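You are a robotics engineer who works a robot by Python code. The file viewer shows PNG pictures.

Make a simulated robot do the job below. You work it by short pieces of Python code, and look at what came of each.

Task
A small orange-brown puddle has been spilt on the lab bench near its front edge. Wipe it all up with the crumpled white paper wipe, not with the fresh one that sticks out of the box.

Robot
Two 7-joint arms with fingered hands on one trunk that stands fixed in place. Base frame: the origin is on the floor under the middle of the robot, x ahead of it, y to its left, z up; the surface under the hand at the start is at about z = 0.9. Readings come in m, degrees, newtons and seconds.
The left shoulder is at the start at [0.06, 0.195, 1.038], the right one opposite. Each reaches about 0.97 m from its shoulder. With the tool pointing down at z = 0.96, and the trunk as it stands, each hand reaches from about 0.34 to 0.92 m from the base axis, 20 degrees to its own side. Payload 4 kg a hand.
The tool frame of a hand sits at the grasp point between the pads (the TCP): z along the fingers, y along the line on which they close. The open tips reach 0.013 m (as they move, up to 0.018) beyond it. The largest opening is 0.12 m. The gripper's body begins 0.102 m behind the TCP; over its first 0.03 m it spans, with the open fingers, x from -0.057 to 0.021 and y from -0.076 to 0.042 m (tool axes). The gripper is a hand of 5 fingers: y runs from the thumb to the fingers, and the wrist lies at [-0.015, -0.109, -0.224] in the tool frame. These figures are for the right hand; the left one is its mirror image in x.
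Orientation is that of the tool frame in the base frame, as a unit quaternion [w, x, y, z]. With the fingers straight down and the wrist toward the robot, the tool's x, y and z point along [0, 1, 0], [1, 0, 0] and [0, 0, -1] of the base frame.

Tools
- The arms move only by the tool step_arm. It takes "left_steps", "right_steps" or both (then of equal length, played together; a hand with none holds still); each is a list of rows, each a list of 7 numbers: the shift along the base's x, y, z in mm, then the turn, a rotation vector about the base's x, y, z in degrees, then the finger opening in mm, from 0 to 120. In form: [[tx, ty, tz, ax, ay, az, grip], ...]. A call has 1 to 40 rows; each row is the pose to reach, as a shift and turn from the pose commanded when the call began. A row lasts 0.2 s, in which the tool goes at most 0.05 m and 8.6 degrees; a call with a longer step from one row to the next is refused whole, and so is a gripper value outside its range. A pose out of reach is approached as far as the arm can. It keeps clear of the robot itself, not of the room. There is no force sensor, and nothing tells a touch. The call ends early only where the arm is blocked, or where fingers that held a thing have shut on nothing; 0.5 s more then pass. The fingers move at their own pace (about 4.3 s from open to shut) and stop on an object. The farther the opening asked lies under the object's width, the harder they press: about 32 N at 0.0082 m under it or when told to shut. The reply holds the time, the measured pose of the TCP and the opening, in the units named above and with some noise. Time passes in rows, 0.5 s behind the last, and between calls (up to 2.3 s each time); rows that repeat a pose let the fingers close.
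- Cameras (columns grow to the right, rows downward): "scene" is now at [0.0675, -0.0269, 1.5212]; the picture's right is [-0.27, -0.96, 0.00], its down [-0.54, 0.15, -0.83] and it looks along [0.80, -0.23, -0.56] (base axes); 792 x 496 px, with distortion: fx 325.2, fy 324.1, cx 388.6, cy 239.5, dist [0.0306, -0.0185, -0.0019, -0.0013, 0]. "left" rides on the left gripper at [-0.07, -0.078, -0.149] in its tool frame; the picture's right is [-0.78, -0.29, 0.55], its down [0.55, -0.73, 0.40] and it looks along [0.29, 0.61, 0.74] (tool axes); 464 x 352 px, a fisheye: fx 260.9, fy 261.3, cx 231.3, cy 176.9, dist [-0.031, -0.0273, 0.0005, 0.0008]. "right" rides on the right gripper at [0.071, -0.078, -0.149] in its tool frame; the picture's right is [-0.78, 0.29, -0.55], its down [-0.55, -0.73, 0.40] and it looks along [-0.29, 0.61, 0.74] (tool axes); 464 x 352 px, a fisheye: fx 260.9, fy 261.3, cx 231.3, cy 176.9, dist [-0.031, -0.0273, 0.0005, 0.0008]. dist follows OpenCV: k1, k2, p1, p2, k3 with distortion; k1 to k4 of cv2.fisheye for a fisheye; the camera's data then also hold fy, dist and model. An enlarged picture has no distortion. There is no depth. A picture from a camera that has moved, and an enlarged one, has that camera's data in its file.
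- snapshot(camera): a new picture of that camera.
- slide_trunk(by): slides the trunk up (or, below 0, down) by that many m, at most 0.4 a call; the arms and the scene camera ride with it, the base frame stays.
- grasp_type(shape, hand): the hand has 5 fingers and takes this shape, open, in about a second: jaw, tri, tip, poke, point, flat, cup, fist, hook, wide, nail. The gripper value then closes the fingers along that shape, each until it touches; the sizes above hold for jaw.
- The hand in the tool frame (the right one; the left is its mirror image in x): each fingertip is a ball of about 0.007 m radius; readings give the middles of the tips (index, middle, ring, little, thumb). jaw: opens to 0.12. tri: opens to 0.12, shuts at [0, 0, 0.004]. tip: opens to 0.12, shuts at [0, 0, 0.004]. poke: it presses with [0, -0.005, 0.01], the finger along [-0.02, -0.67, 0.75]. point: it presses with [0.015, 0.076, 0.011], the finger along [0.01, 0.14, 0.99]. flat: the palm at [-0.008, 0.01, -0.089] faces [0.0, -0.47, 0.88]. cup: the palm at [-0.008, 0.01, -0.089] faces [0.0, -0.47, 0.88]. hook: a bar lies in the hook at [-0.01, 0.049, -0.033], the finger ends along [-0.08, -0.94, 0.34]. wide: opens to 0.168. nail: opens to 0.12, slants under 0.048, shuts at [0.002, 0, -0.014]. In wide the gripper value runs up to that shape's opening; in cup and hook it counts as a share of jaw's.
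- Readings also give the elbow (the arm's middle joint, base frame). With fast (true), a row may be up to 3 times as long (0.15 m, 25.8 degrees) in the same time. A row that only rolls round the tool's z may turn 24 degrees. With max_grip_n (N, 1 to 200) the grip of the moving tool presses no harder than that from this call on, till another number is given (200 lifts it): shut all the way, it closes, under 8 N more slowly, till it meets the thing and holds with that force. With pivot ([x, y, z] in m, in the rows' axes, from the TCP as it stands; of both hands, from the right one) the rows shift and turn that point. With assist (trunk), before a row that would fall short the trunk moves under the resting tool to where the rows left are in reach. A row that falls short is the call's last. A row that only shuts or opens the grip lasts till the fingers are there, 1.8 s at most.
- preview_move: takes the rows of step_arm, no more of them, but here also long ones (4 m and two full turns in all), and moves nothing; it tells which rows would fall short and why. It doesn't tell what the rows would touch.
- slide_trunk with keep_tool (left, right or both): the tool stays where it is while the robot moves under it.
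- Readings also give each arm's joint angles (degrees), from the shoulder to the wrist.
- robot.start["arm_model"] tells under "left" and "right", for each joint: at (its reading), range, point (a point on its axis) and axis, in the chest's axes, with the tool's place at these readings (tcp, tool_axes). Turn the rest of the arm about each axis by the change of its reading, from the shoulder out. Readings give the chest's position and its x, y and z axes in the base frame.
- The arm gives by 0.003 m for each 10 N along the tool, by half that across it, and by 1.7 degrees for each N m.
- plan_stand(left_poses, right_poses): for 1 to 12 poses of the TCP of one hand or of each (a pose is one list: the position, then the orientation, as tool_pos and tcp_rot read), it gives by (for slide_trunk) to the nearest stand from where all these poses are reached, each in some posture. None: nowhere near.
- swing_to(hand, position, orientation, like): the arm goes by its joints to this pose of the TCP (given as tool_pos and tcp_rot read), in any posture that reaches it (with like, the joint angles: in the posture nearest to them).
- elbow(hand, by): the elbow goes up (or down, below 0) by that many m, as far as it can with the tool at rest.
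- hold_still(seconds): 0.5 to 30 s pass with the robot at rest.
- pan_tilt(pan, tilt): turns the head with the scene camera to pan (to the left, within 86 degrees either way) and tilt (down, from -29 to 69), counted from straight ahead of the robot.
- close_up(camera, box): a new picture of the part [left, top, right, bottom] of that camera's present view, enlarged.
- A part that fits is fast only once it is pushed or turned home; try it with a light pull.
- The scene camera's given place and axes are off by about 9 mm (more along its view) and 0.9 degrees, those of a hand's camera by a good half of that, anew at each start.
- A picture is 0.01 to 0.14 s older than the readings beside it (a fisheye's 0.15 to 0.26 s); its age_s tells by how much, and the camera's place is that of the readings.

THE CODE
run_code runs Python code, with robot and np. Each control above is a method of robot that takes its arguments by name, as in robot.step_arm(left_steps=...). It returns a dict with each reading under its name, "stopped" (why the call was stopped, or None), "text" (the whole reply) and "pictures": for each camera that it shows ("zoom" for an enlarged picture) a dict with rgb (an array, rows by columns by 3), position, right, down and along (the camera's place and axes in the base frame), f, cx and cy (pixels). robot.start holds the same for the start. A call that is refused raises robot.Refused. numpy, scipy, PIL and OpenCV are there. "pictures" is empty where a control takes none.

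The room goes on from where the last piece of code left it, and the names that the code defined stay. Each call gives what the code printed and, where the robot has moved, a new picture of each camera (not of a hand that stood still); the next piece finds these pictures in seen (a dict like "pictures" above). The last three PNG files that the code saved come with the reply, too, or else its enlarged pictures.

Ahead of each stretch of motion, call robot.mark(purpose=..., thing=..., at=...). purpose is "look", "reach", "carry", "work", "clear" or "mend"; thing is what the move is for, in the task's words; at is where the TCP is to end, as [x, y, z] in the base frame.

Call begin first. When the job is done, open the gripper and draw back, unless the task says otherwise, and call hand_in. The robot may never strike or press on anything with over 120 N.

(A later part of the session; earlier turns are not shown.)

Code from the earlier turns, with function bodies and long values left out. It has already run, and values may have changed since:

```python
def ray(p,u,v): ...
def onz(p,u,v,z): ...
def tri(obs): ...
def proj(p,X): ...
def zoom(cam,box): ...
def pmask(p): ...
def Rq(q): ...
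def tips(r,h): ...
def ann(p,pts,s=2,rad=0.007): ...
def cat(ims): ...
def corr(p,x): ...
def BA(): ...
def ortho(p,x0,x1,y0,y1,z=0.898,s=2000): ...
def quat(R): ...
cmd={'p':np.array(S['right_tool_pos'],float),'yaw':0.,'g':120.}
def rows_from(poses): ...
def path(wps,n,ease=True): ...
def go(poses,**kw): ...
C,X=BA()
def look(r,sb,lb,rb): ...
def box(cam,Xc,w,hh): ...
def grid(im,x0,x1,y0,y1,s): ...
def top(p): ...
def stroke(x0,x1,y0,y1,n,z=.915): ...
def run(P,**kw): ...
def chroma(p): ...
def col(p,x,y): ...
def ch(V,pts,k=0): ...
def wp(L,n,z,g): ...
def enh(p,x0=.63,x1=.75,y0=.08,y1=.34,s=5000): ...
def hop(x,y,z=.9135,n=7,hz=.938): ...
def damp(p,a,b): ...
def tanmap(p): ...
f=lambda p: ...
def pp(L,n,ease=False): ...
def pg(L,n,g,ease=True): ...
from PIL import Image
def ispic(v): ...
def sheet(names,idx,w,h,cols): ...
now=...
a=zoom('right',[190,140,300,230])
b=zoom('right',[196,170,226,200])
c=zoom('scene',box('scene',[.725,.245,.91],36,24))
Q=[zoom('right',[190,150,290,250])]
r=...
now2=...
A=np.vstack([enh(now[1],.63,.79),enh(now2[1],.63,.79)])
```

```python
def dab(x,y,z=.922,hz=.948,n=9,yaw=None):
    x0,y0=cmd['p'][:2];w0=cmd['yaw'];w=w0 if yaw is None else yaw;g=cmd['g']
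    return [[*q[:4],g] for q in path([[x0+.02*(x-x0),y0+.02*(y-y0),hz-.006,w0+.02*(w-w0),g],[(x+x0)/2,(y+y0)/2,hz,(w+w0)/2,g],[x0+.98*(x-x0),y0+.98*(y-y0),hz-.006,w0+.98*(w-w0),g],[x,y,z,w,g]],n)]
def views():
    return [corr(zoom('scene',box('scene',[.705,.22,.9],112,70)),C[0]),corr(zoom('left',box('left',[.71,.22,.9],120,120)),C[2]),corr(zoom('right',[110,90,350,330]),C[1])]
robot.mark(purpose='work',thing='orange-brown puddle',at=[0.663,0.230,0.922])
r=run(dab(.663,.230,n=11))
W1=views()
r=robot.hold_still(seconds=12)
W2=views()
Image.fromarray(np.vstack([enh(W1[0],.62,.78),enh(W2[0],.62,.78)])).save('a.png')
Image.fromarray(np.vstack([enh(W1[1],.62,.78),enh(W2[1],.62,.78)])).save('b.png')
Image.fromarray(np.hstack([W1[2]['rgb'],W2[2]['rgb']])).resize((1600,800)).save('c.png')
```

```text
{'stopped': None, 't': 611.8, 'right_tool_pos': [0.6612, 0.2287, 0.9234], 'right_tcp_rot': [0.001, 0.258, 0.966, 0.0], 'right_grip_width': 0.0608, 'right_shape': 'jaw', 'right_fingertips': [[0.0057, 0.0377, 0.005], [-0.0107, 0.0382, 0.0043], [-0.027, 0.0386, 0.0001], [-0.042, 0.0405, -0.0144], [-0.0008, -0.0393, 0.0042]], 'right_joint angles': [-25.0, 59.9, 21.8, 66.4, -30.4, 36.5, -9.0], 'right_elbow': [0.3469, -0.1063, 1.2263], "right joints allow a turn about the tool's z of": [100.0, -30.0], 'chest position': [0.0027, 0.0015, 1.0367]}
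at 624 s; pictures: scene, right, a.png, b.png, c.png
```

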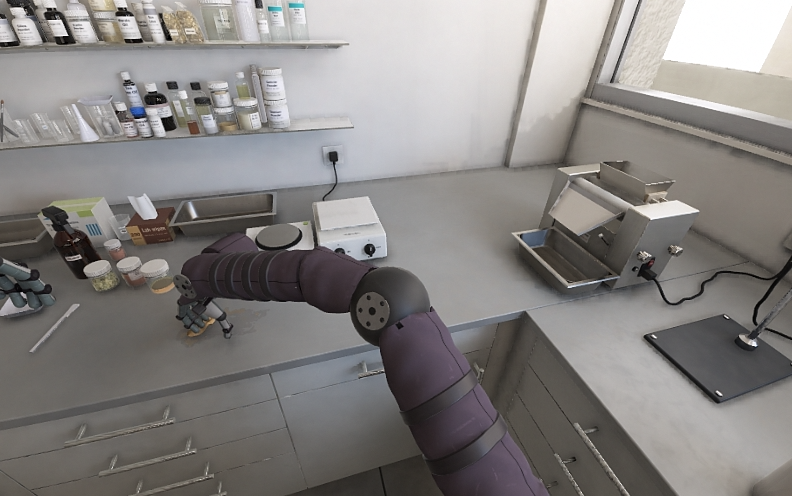

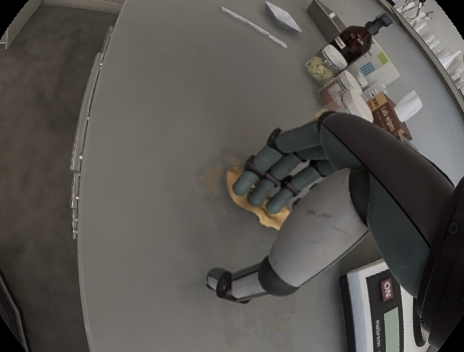

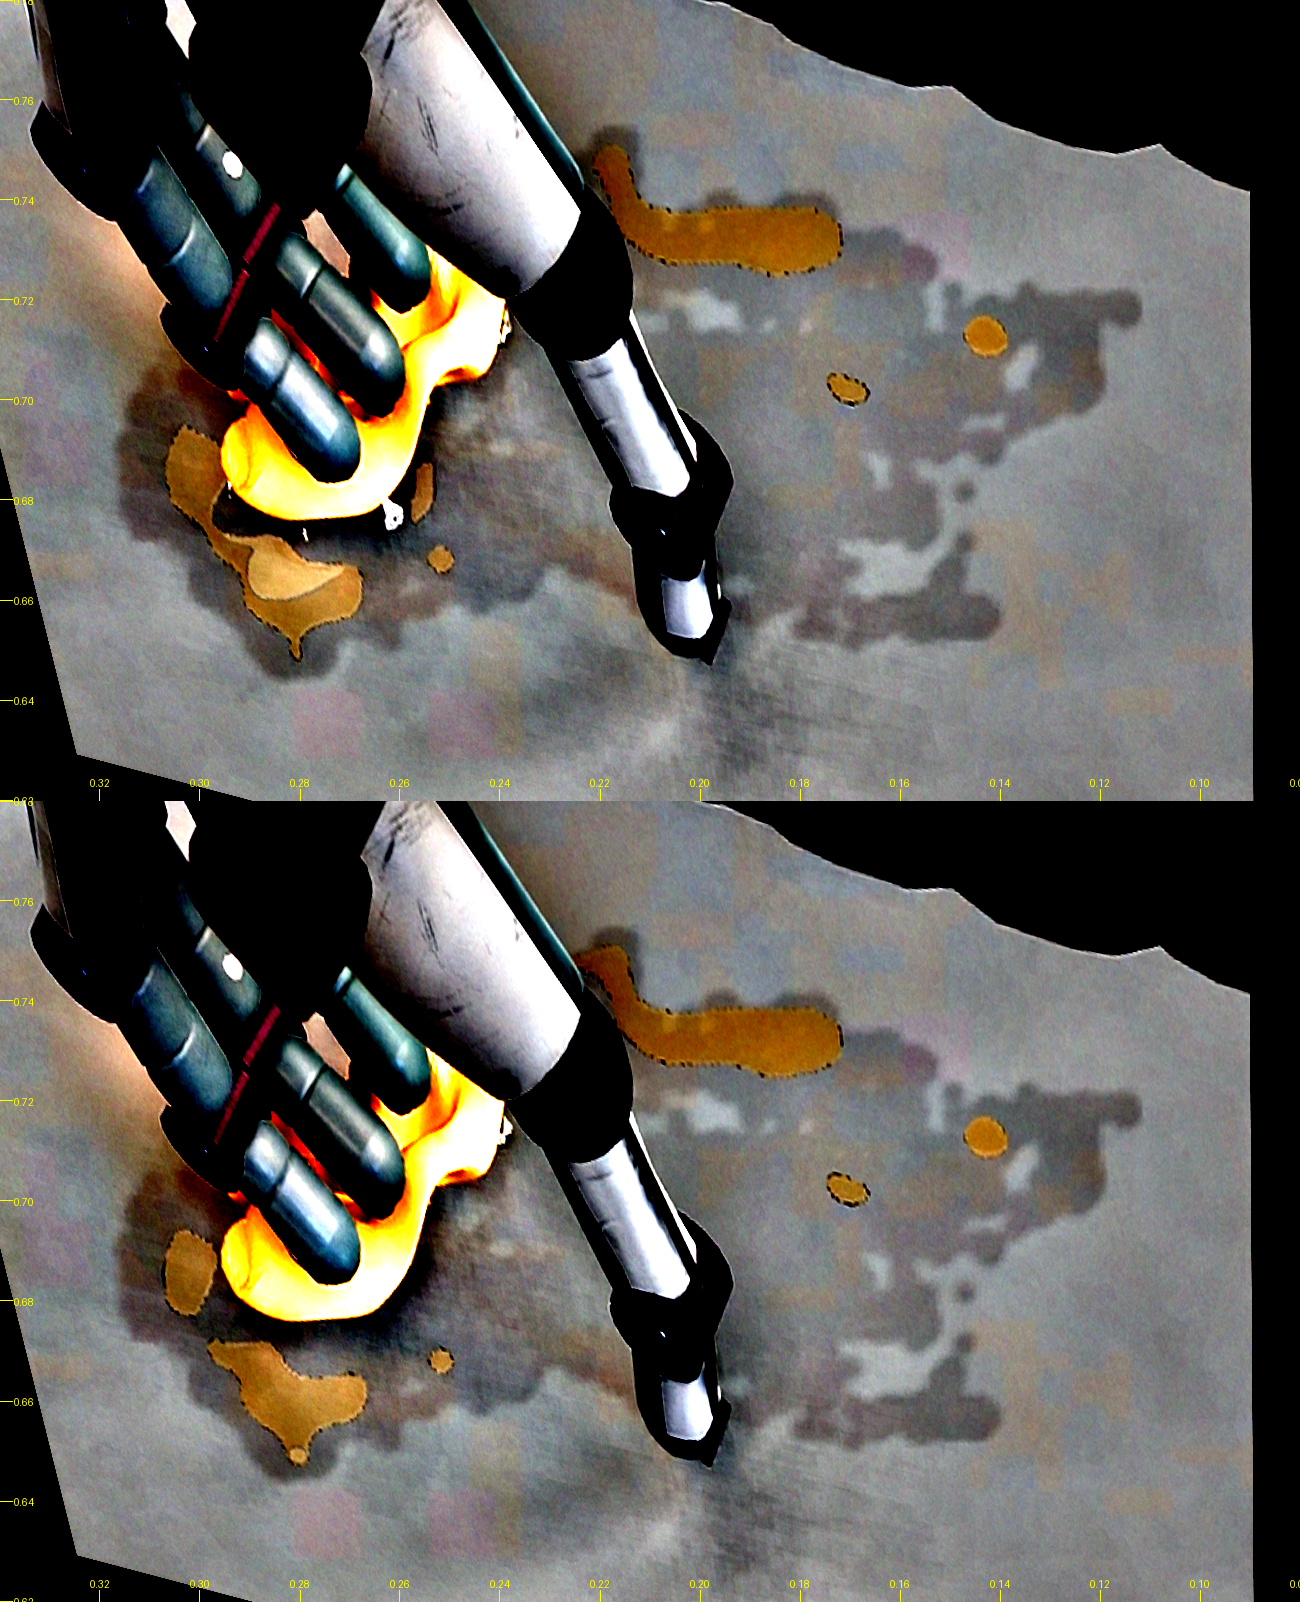

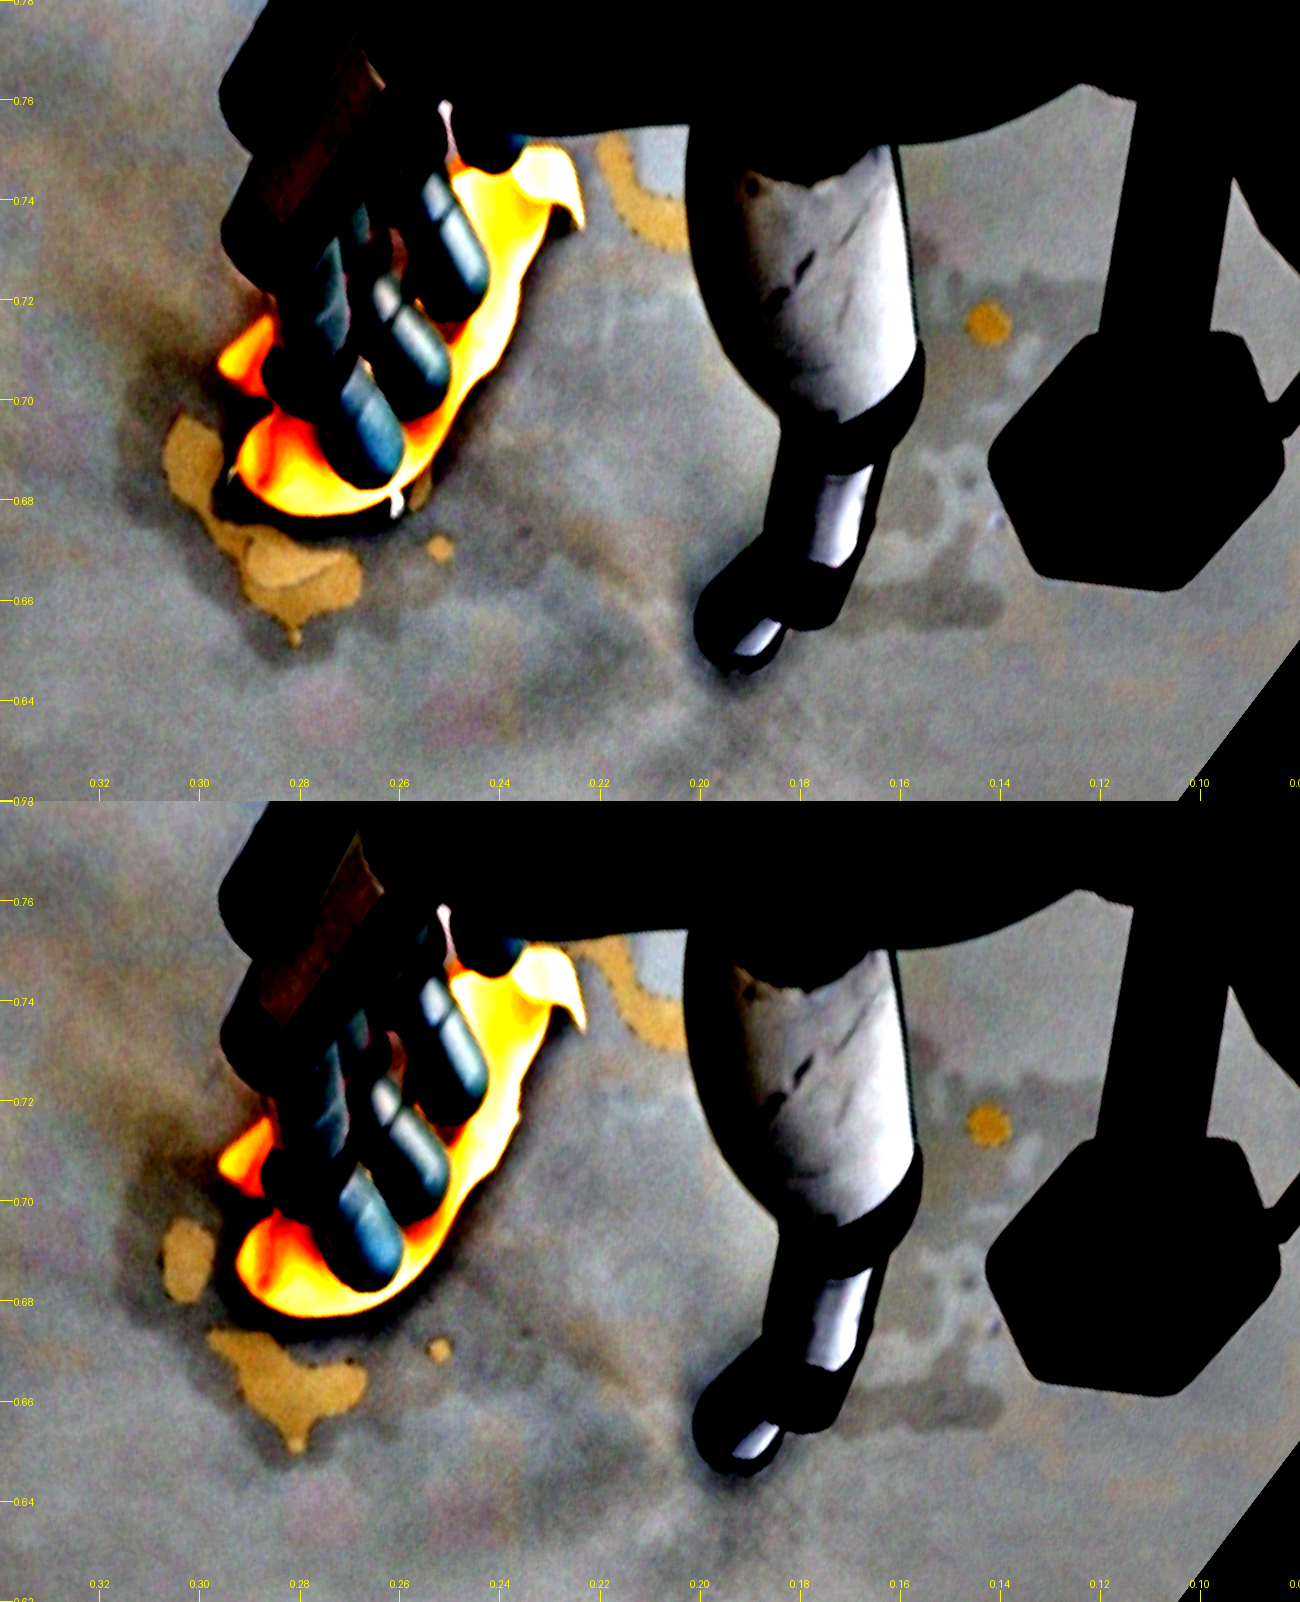

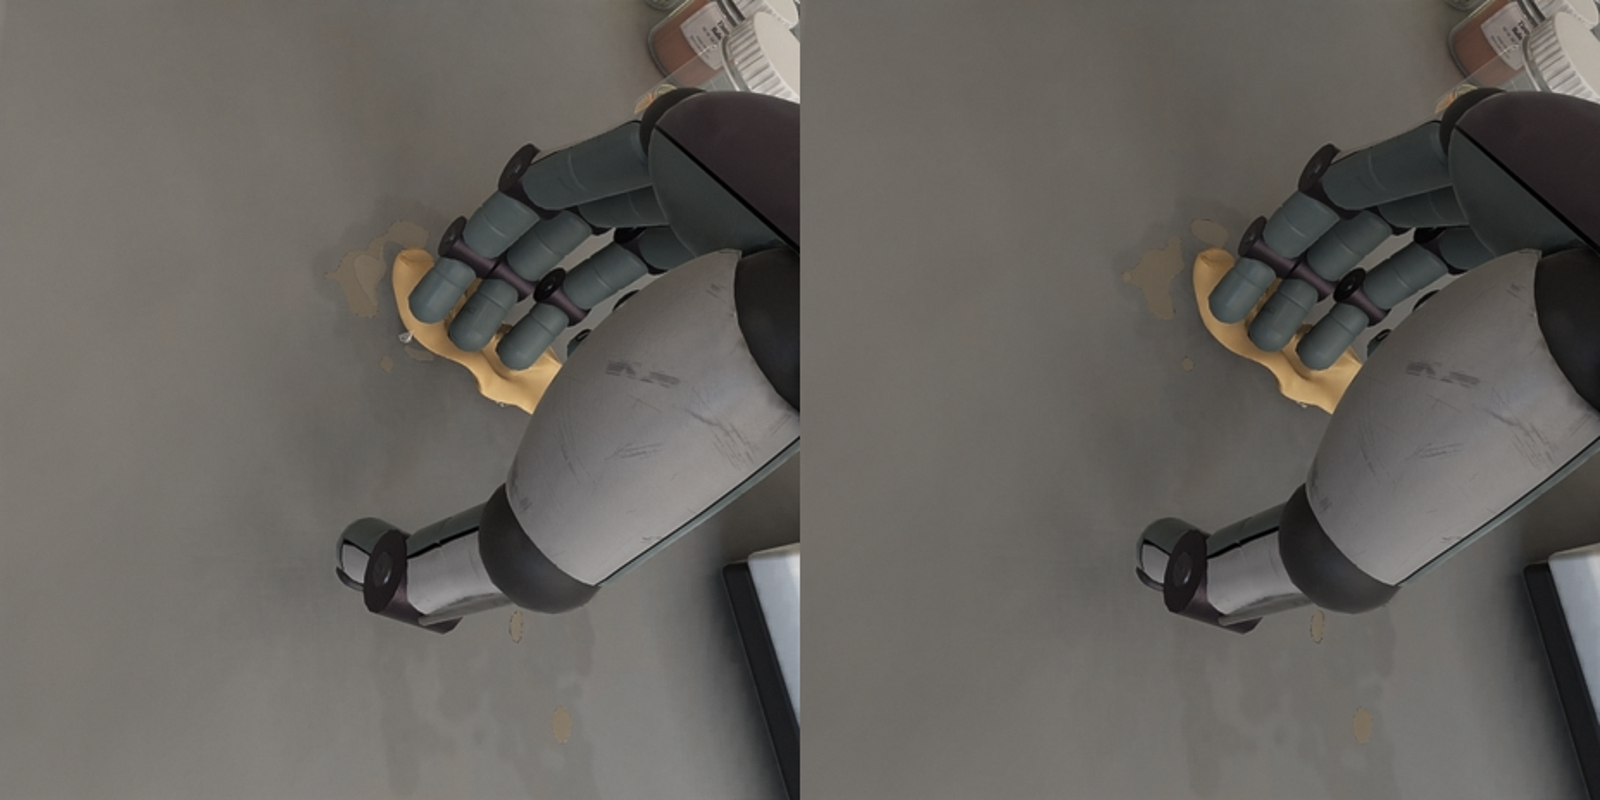

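```python
robot.mark(purpose='work',thing='orange-brown puddle',at=[0.638,0.240,0.922])
r=run(dab(.638,.240,n=8))
W3=views()
r=robot.hold_still(seconds=14)
W4=views()
def show2(A,B):
    Image.fromarray(np.vstack([enh(A[0],.62,.78),enh(B[0],.62,.78)])).resize((975,1200)).save('a.png')
    Image.fromarray(np.vstack([enh(A[1],.62,.78),enh(B[1],.62,.78)])).resize((975,1200)).save('b.png')
    Image.fromarray(np.hstack([A[2]['rgb'],B[2]['rgb']])).resize((1400,700)).save('c.png')
show2(W3,W4)
```

```text
{'stopped': None, 't': 626.0, 'right_tool_pos': [0.6385, 0.2401, 0.9237], 'right_tcp_rot': [0.001, 0.258, 0.966, -0.001], 'right_grip_width': 0.0608, 'right_shape': 'jaw', 'right_fingertips': [[0.0057, 0.0377, 0.005], [-0.0107, 0.0382, 0.0043], [-0.027, 0.0386, 0.0001], [-0.042, 0.0405, -0.0144], [-0.0008, -0.0393, 0.0042]], 'right_joint angles': [-27.2, 57.4, 19.7, 71.6, -30.1, 33.5, -5.9], 'right_elbow': [0.3348, -0.1002, 1.2439], "right joints allow a turn about the tool's z of": [100.0, -40.0], 'chest position': [0.0026, 0.0015, 1.0367]}
at 640 s; pictures: scene, right, a.png, b.png, c.png
```

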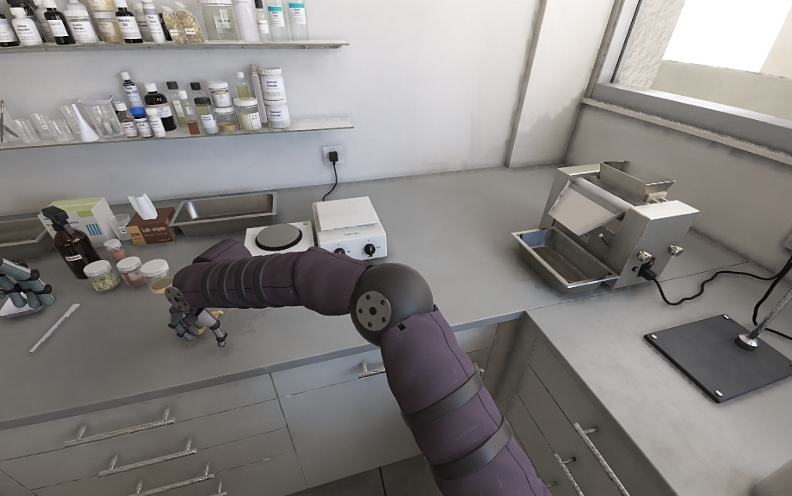

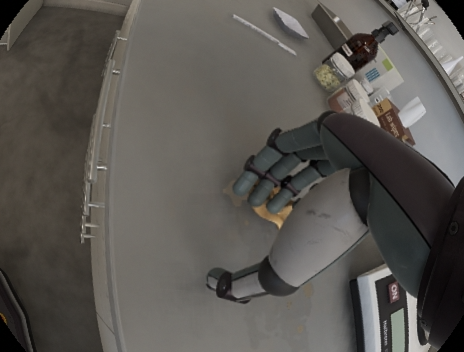

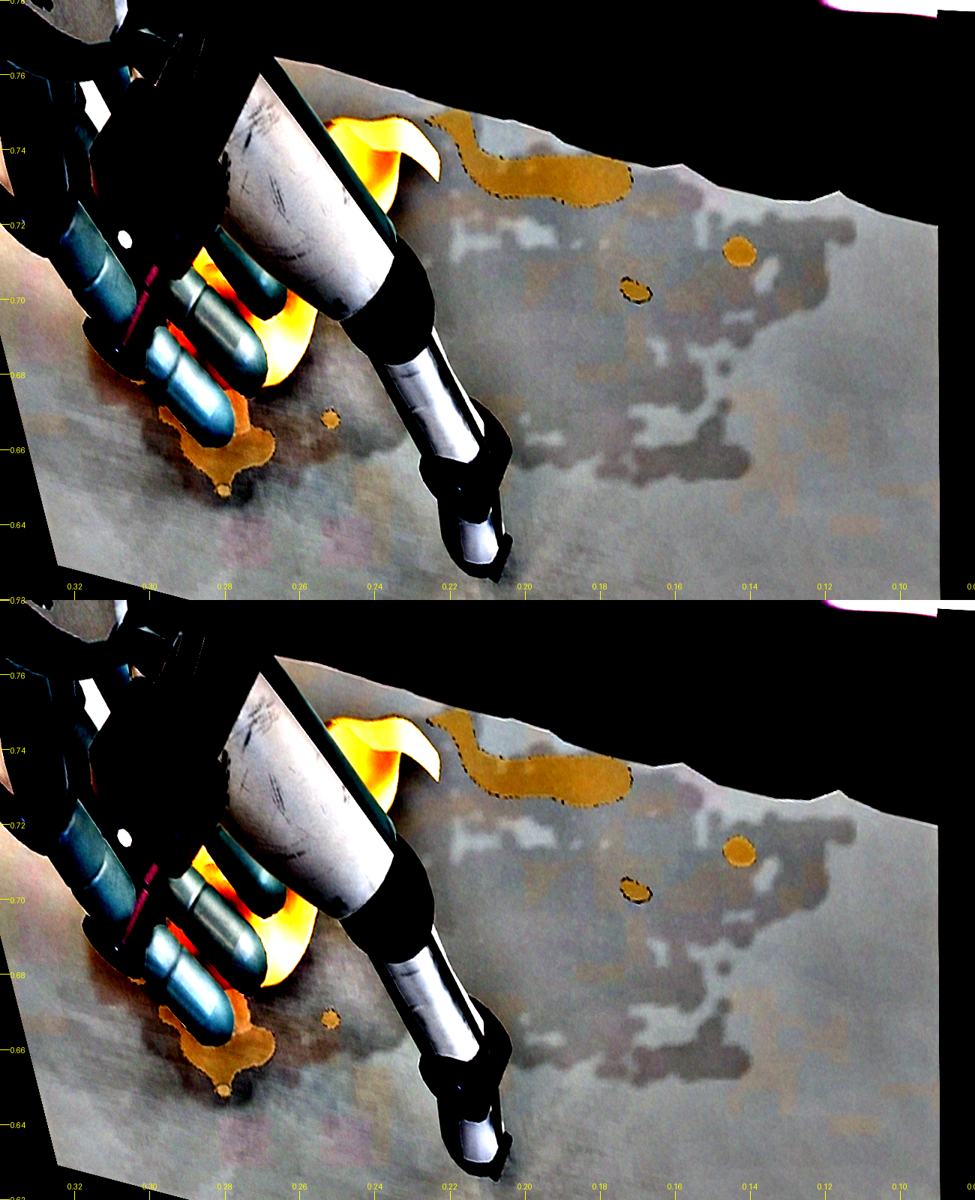

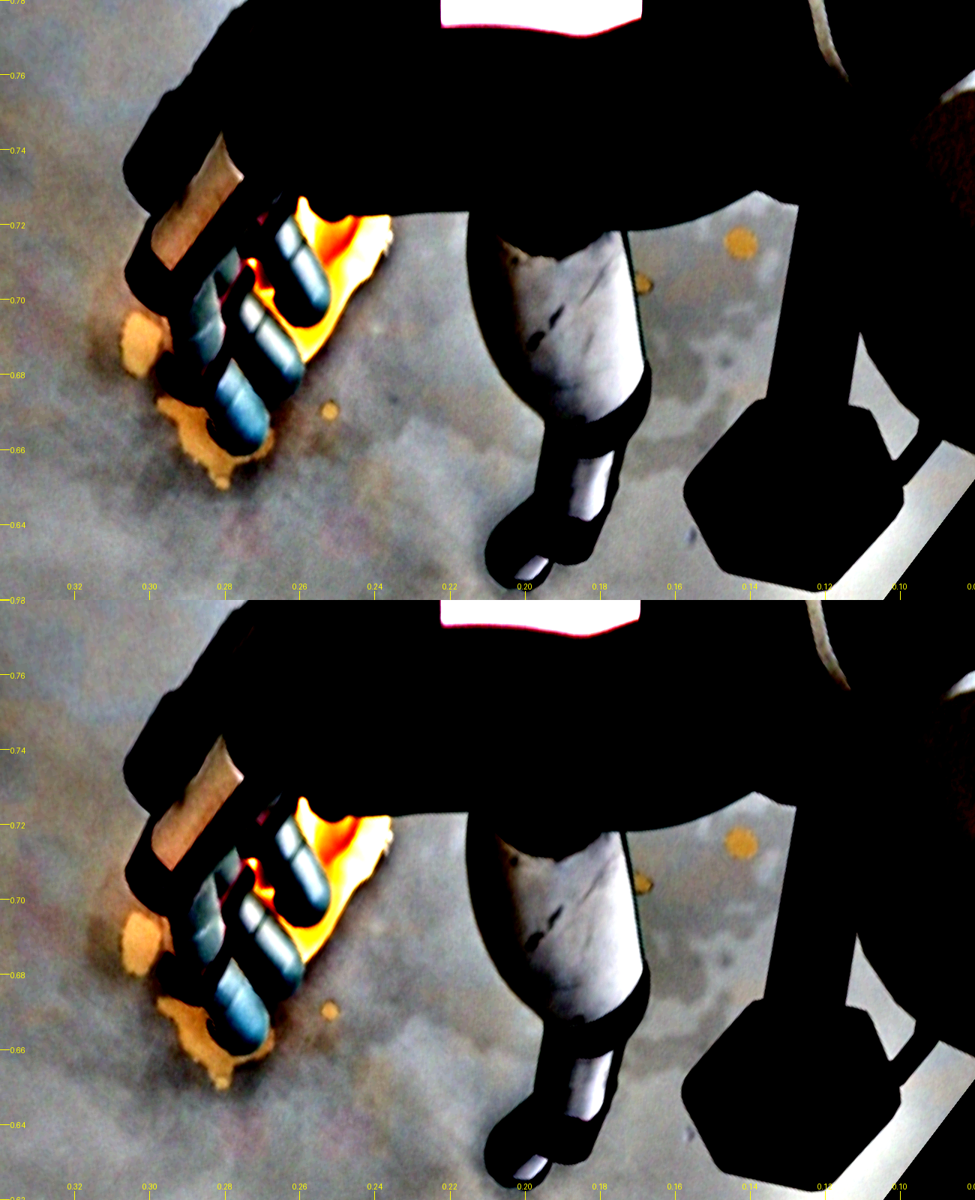

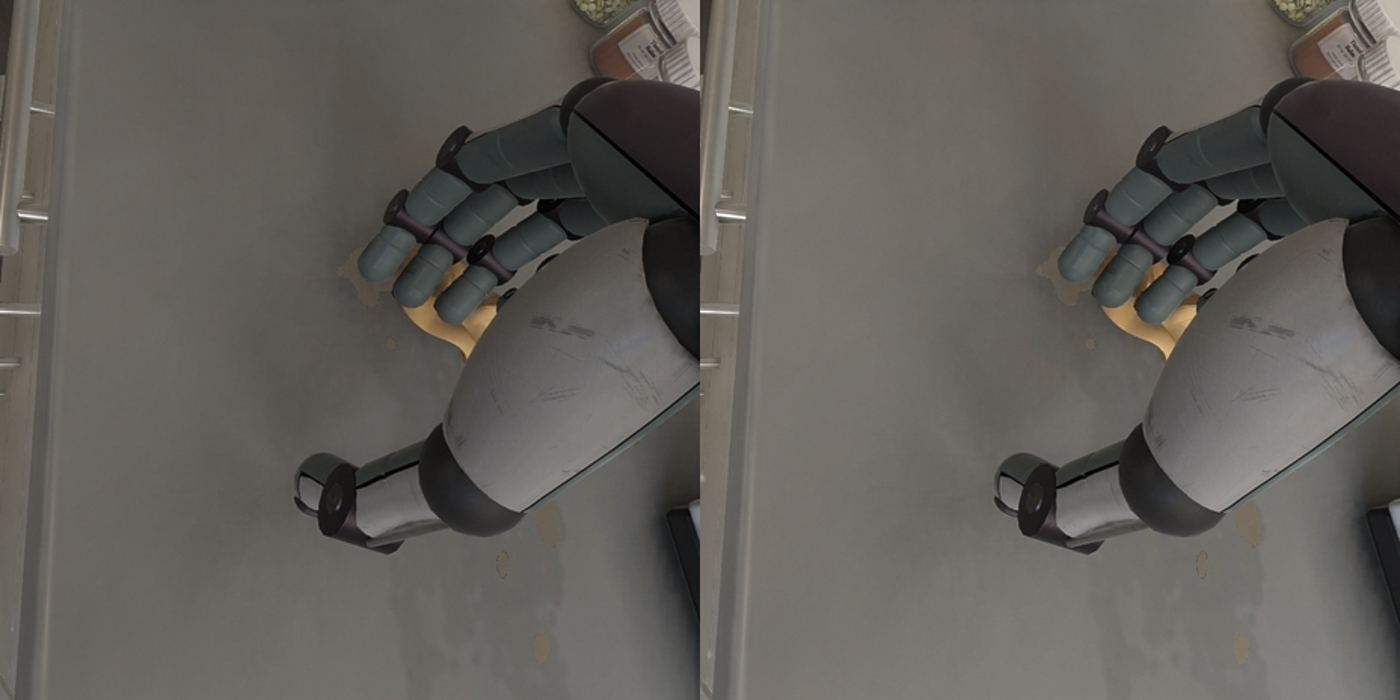

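```python
robot.mark(purpose='mend',thing='crumpled paper wipe',at=[0.700,0.264,0.915])
r=run(pg([[.645,.243,.945,60],[.672,.253,.957,60],[.700,.264,.955,60]],7,62))
W5=look(r,box('scene',[.705,.25,.91],90,57),box('left',[.705,.255,.91],90,90),[150,130,330,310])
Image.fromarray(np.vstack([enh(W5[0],.62,.78,.16,.34),enh(W5[2],.62,.78,.16,.34)])).save('c.png')
```

```text
{'stopped': None, 't': 641.9, 'right_tool_pos': [0.6985, 0.2632, 0.956], 'right_tcp_rot': [0.001, 0.257, 0.966, 0.002], 'right_grip_width': 0.0608, 'right_shape': 'jaw', 'right_fingertips': [[0.0057, 0.0377, 0.005], [-0.0107, 0.0382, 0.0043], [-0.027, 0.0386, 0.0001], [-0.042, 0.0405, -0.0144], [-0.0008, -0.0393, 0.0042]], 'right_joint angles': [-29.1, 72.9, 28.6, 36.8, -33.1, 53.0, -14.8], 'right_elbow': [0.3552, -0.0452, 1.1665], "right joints allow a turn about the tool's z of": [70.0, 0.0], 'chest position': [0.0027, 0.0017, 1.0367]}
at 642 s; pictures: scene, right, a.png, b.png, c.png
```

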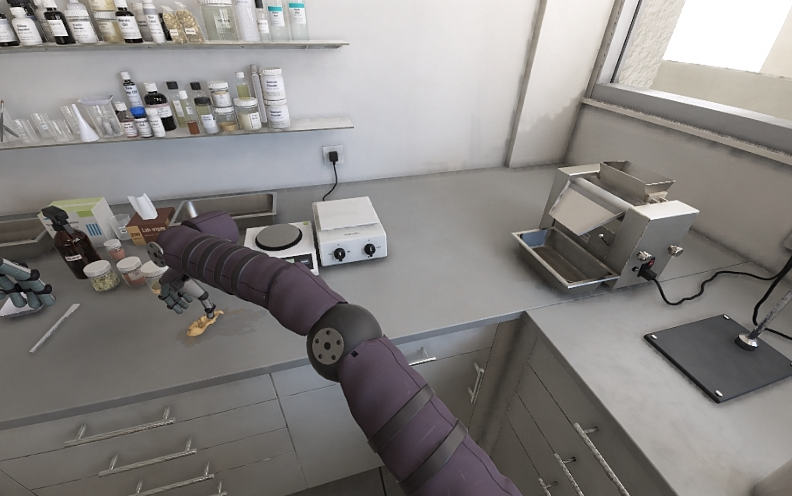

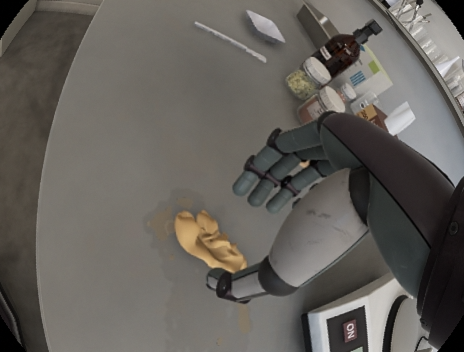

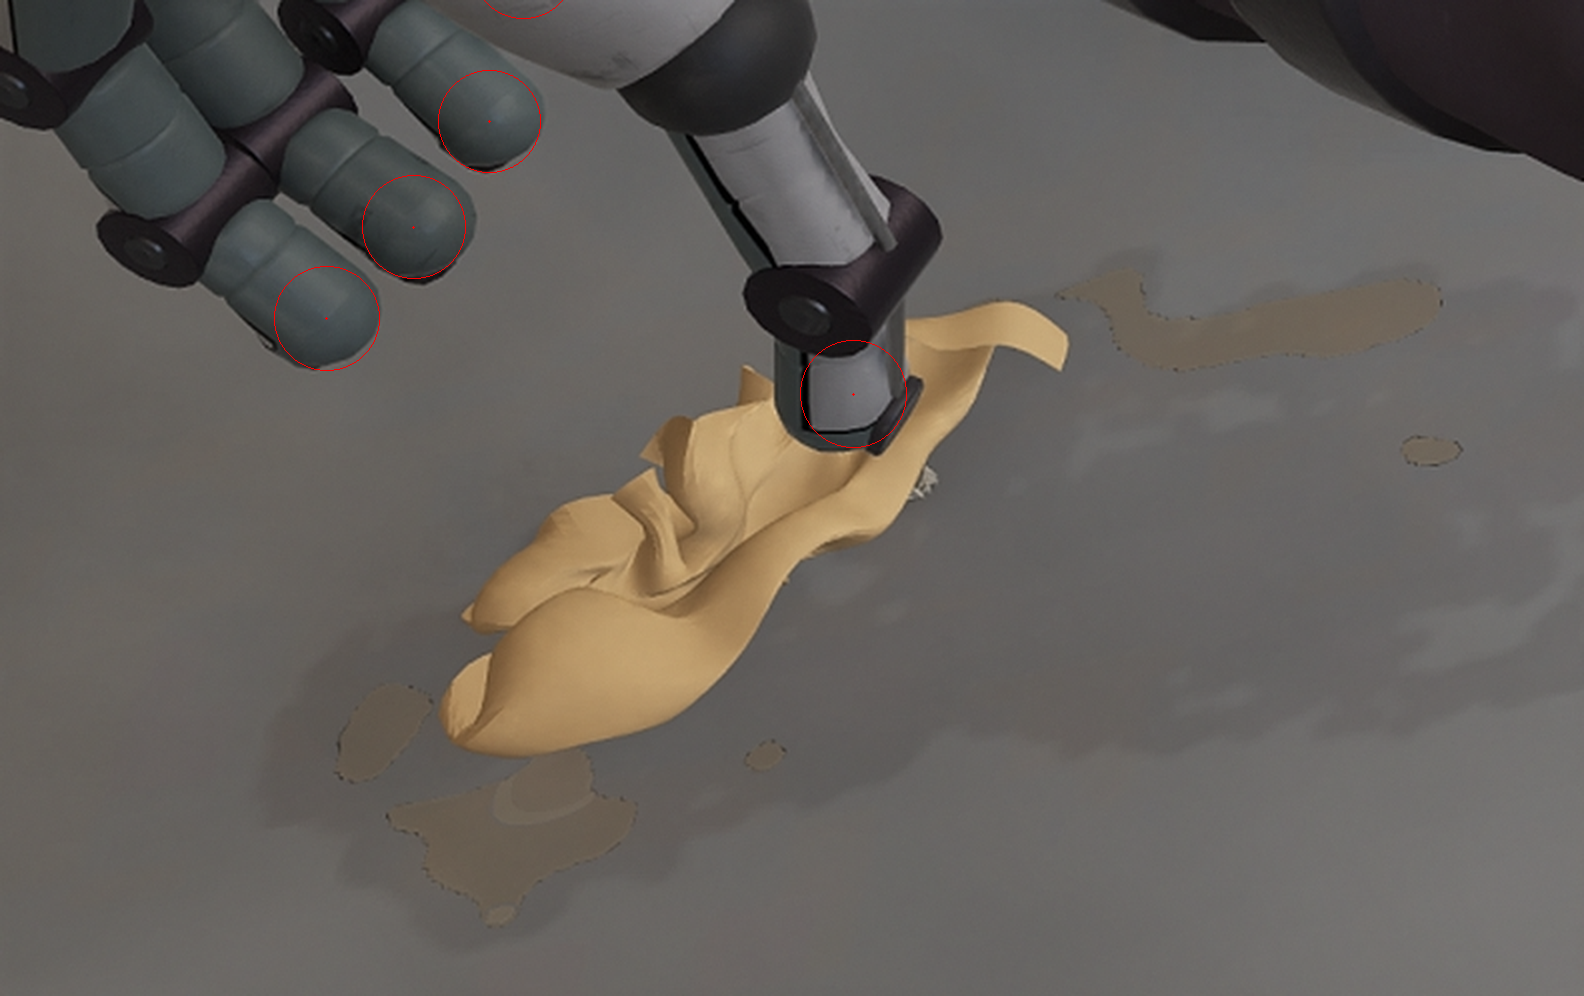

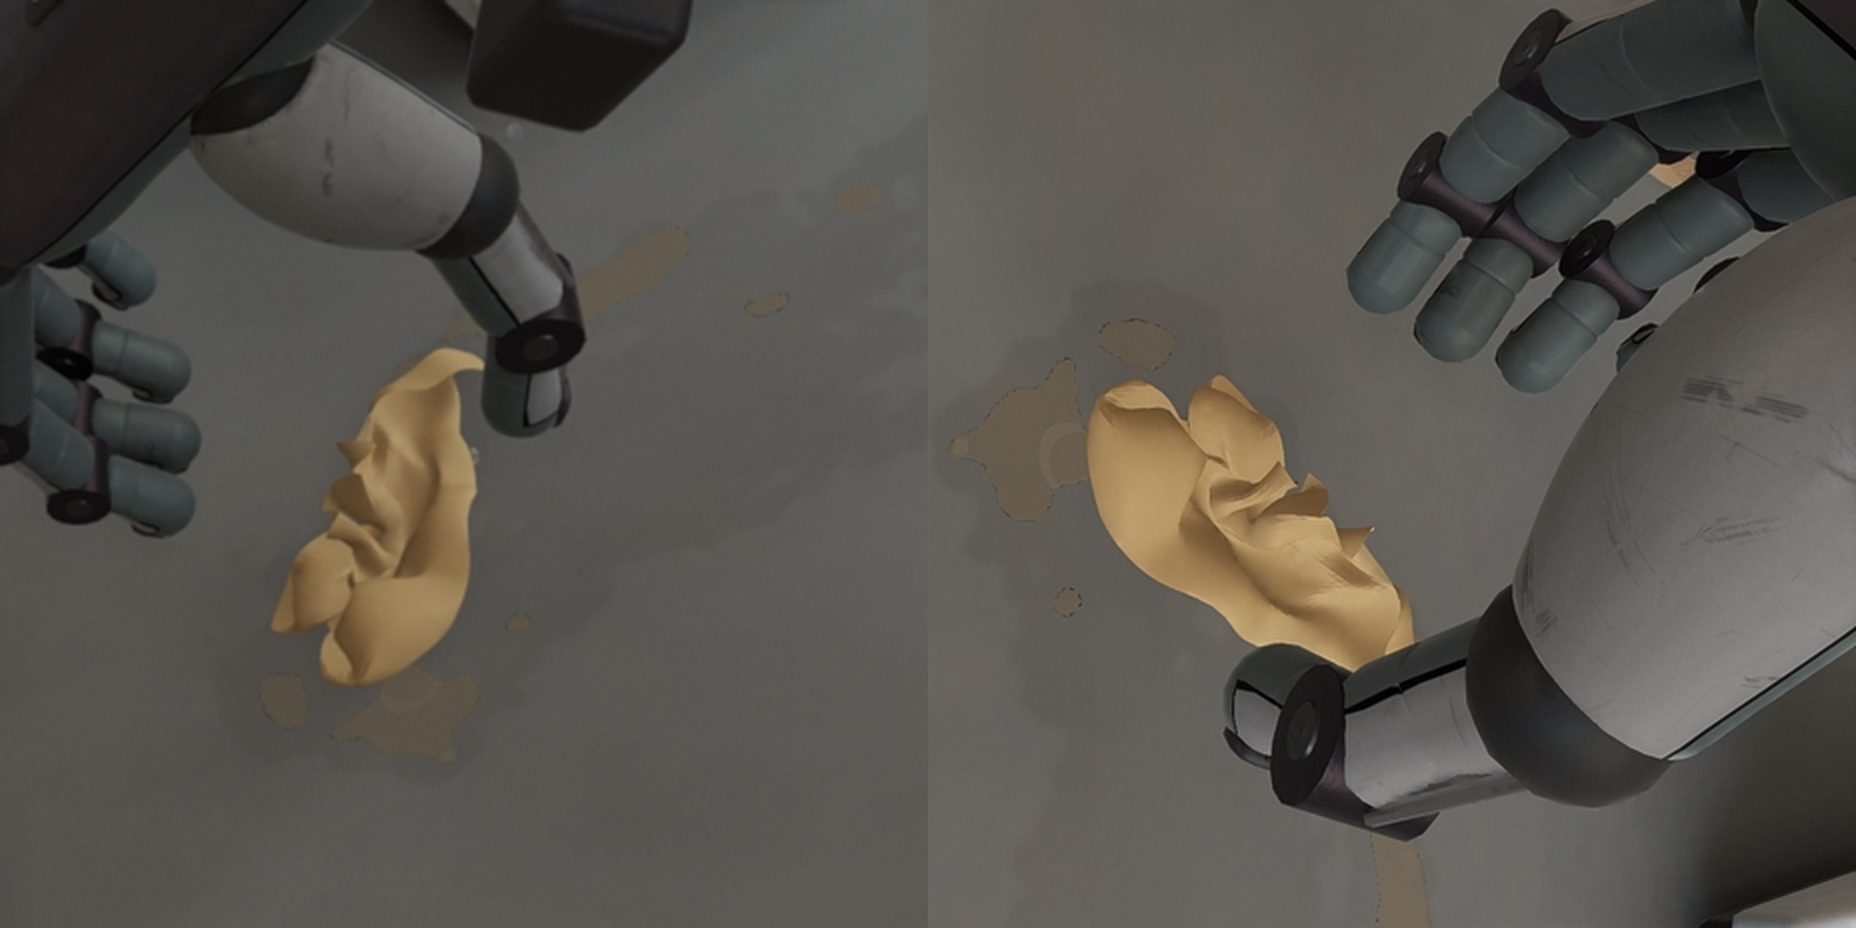

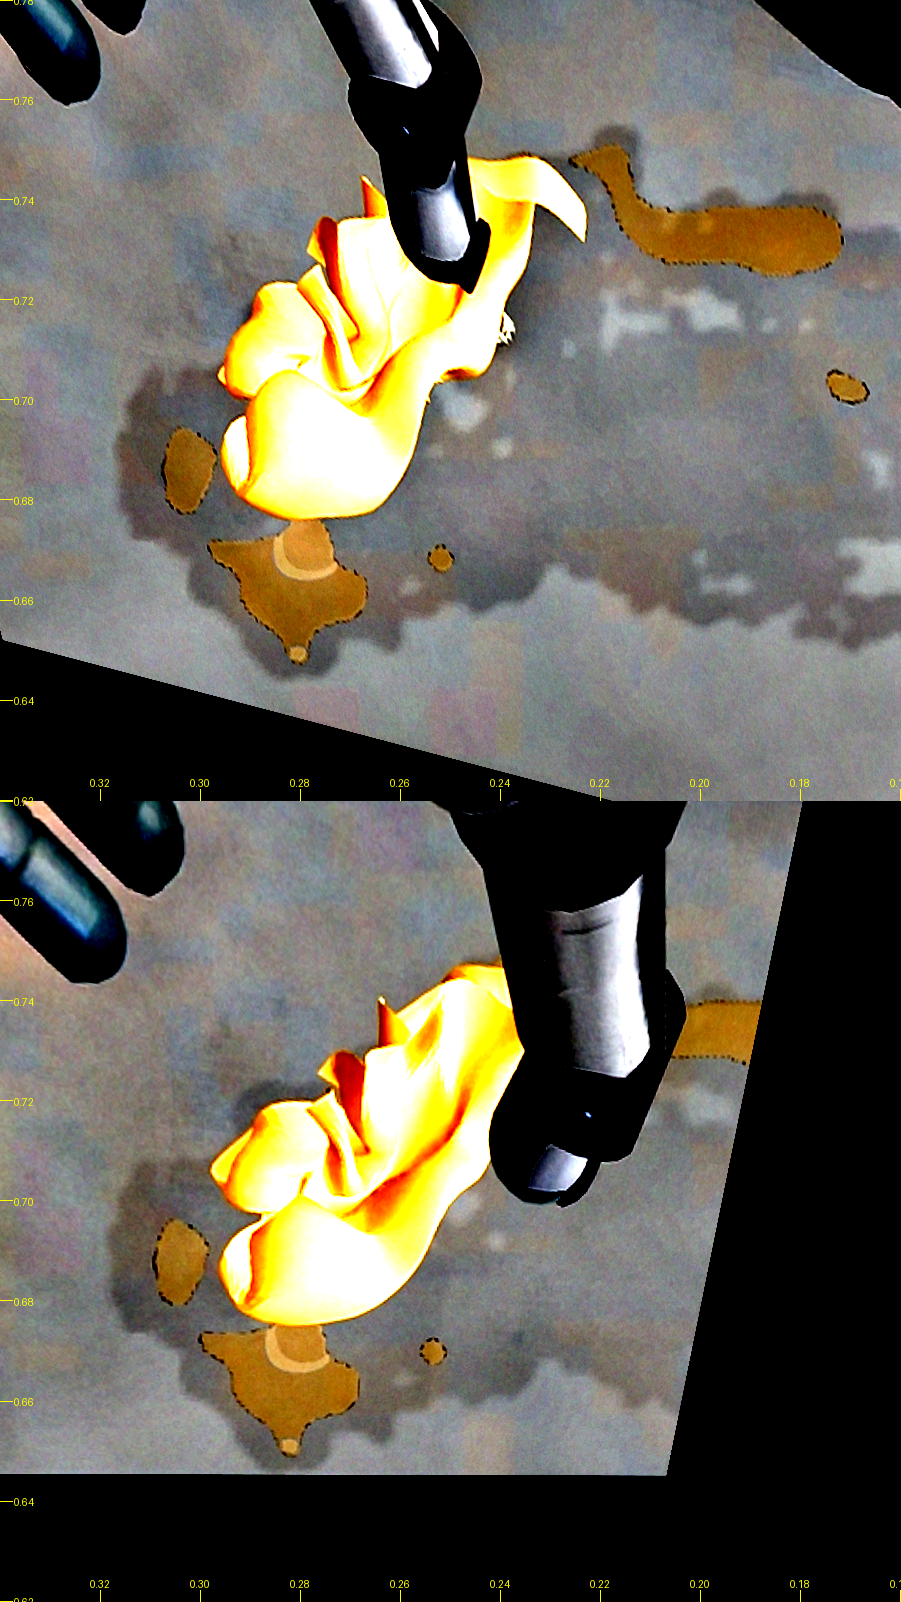

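```python
robot.mark(purpose='mend',thing='crumpled paper wipe',at=[0.703,0.263,0.9145])
P=pg([[.7015,.2635,.935,60],[.703,.263,.9145,60]],5,62)
for q,g in zip(P,[62,62,58,54,50]): q[4]=g
P+=[[.703,.263,.9145,60,15]]
r=run(P,max_grip_n=3)
W6=look(r,box('scene',[.705,.25,.91],90,57),box('left',[.705,.255,.91],90,90),[150,130,330,310])
```

```text
{'stopped': None, 't': 644.7, 'right_tool_pos': [0.7013, 0.2612, 0.9146], 'right_tcp_rot': [0.0, 0.258, 0.966, 0.001], 'right_grip_width': 0.0129, 'right_shape': 'jaw', 'right_fingertips': [[0.006, 0.0113, 0.0044], [-0.0109, 0.0129, 0.0052], [-0.0265, 0.0077, 0.0003], [-0.042, 0.0117, -0.0149], [0.0004, -0.0146, 0.0027]], 'right_joint angles': [-27.6, 73.8, 26.7, 41.4, -32.6, 47.5, -14.5], 'right_elbow': [0.3603, -0.0526, 1.1587], "right joints allow a turn about the tool's z of": [70.0, -10.0], 'chest position': [0.0028, 0.0017, 1.0367]}
at 645 s; pictures: scene, right, a.png, b.png
```

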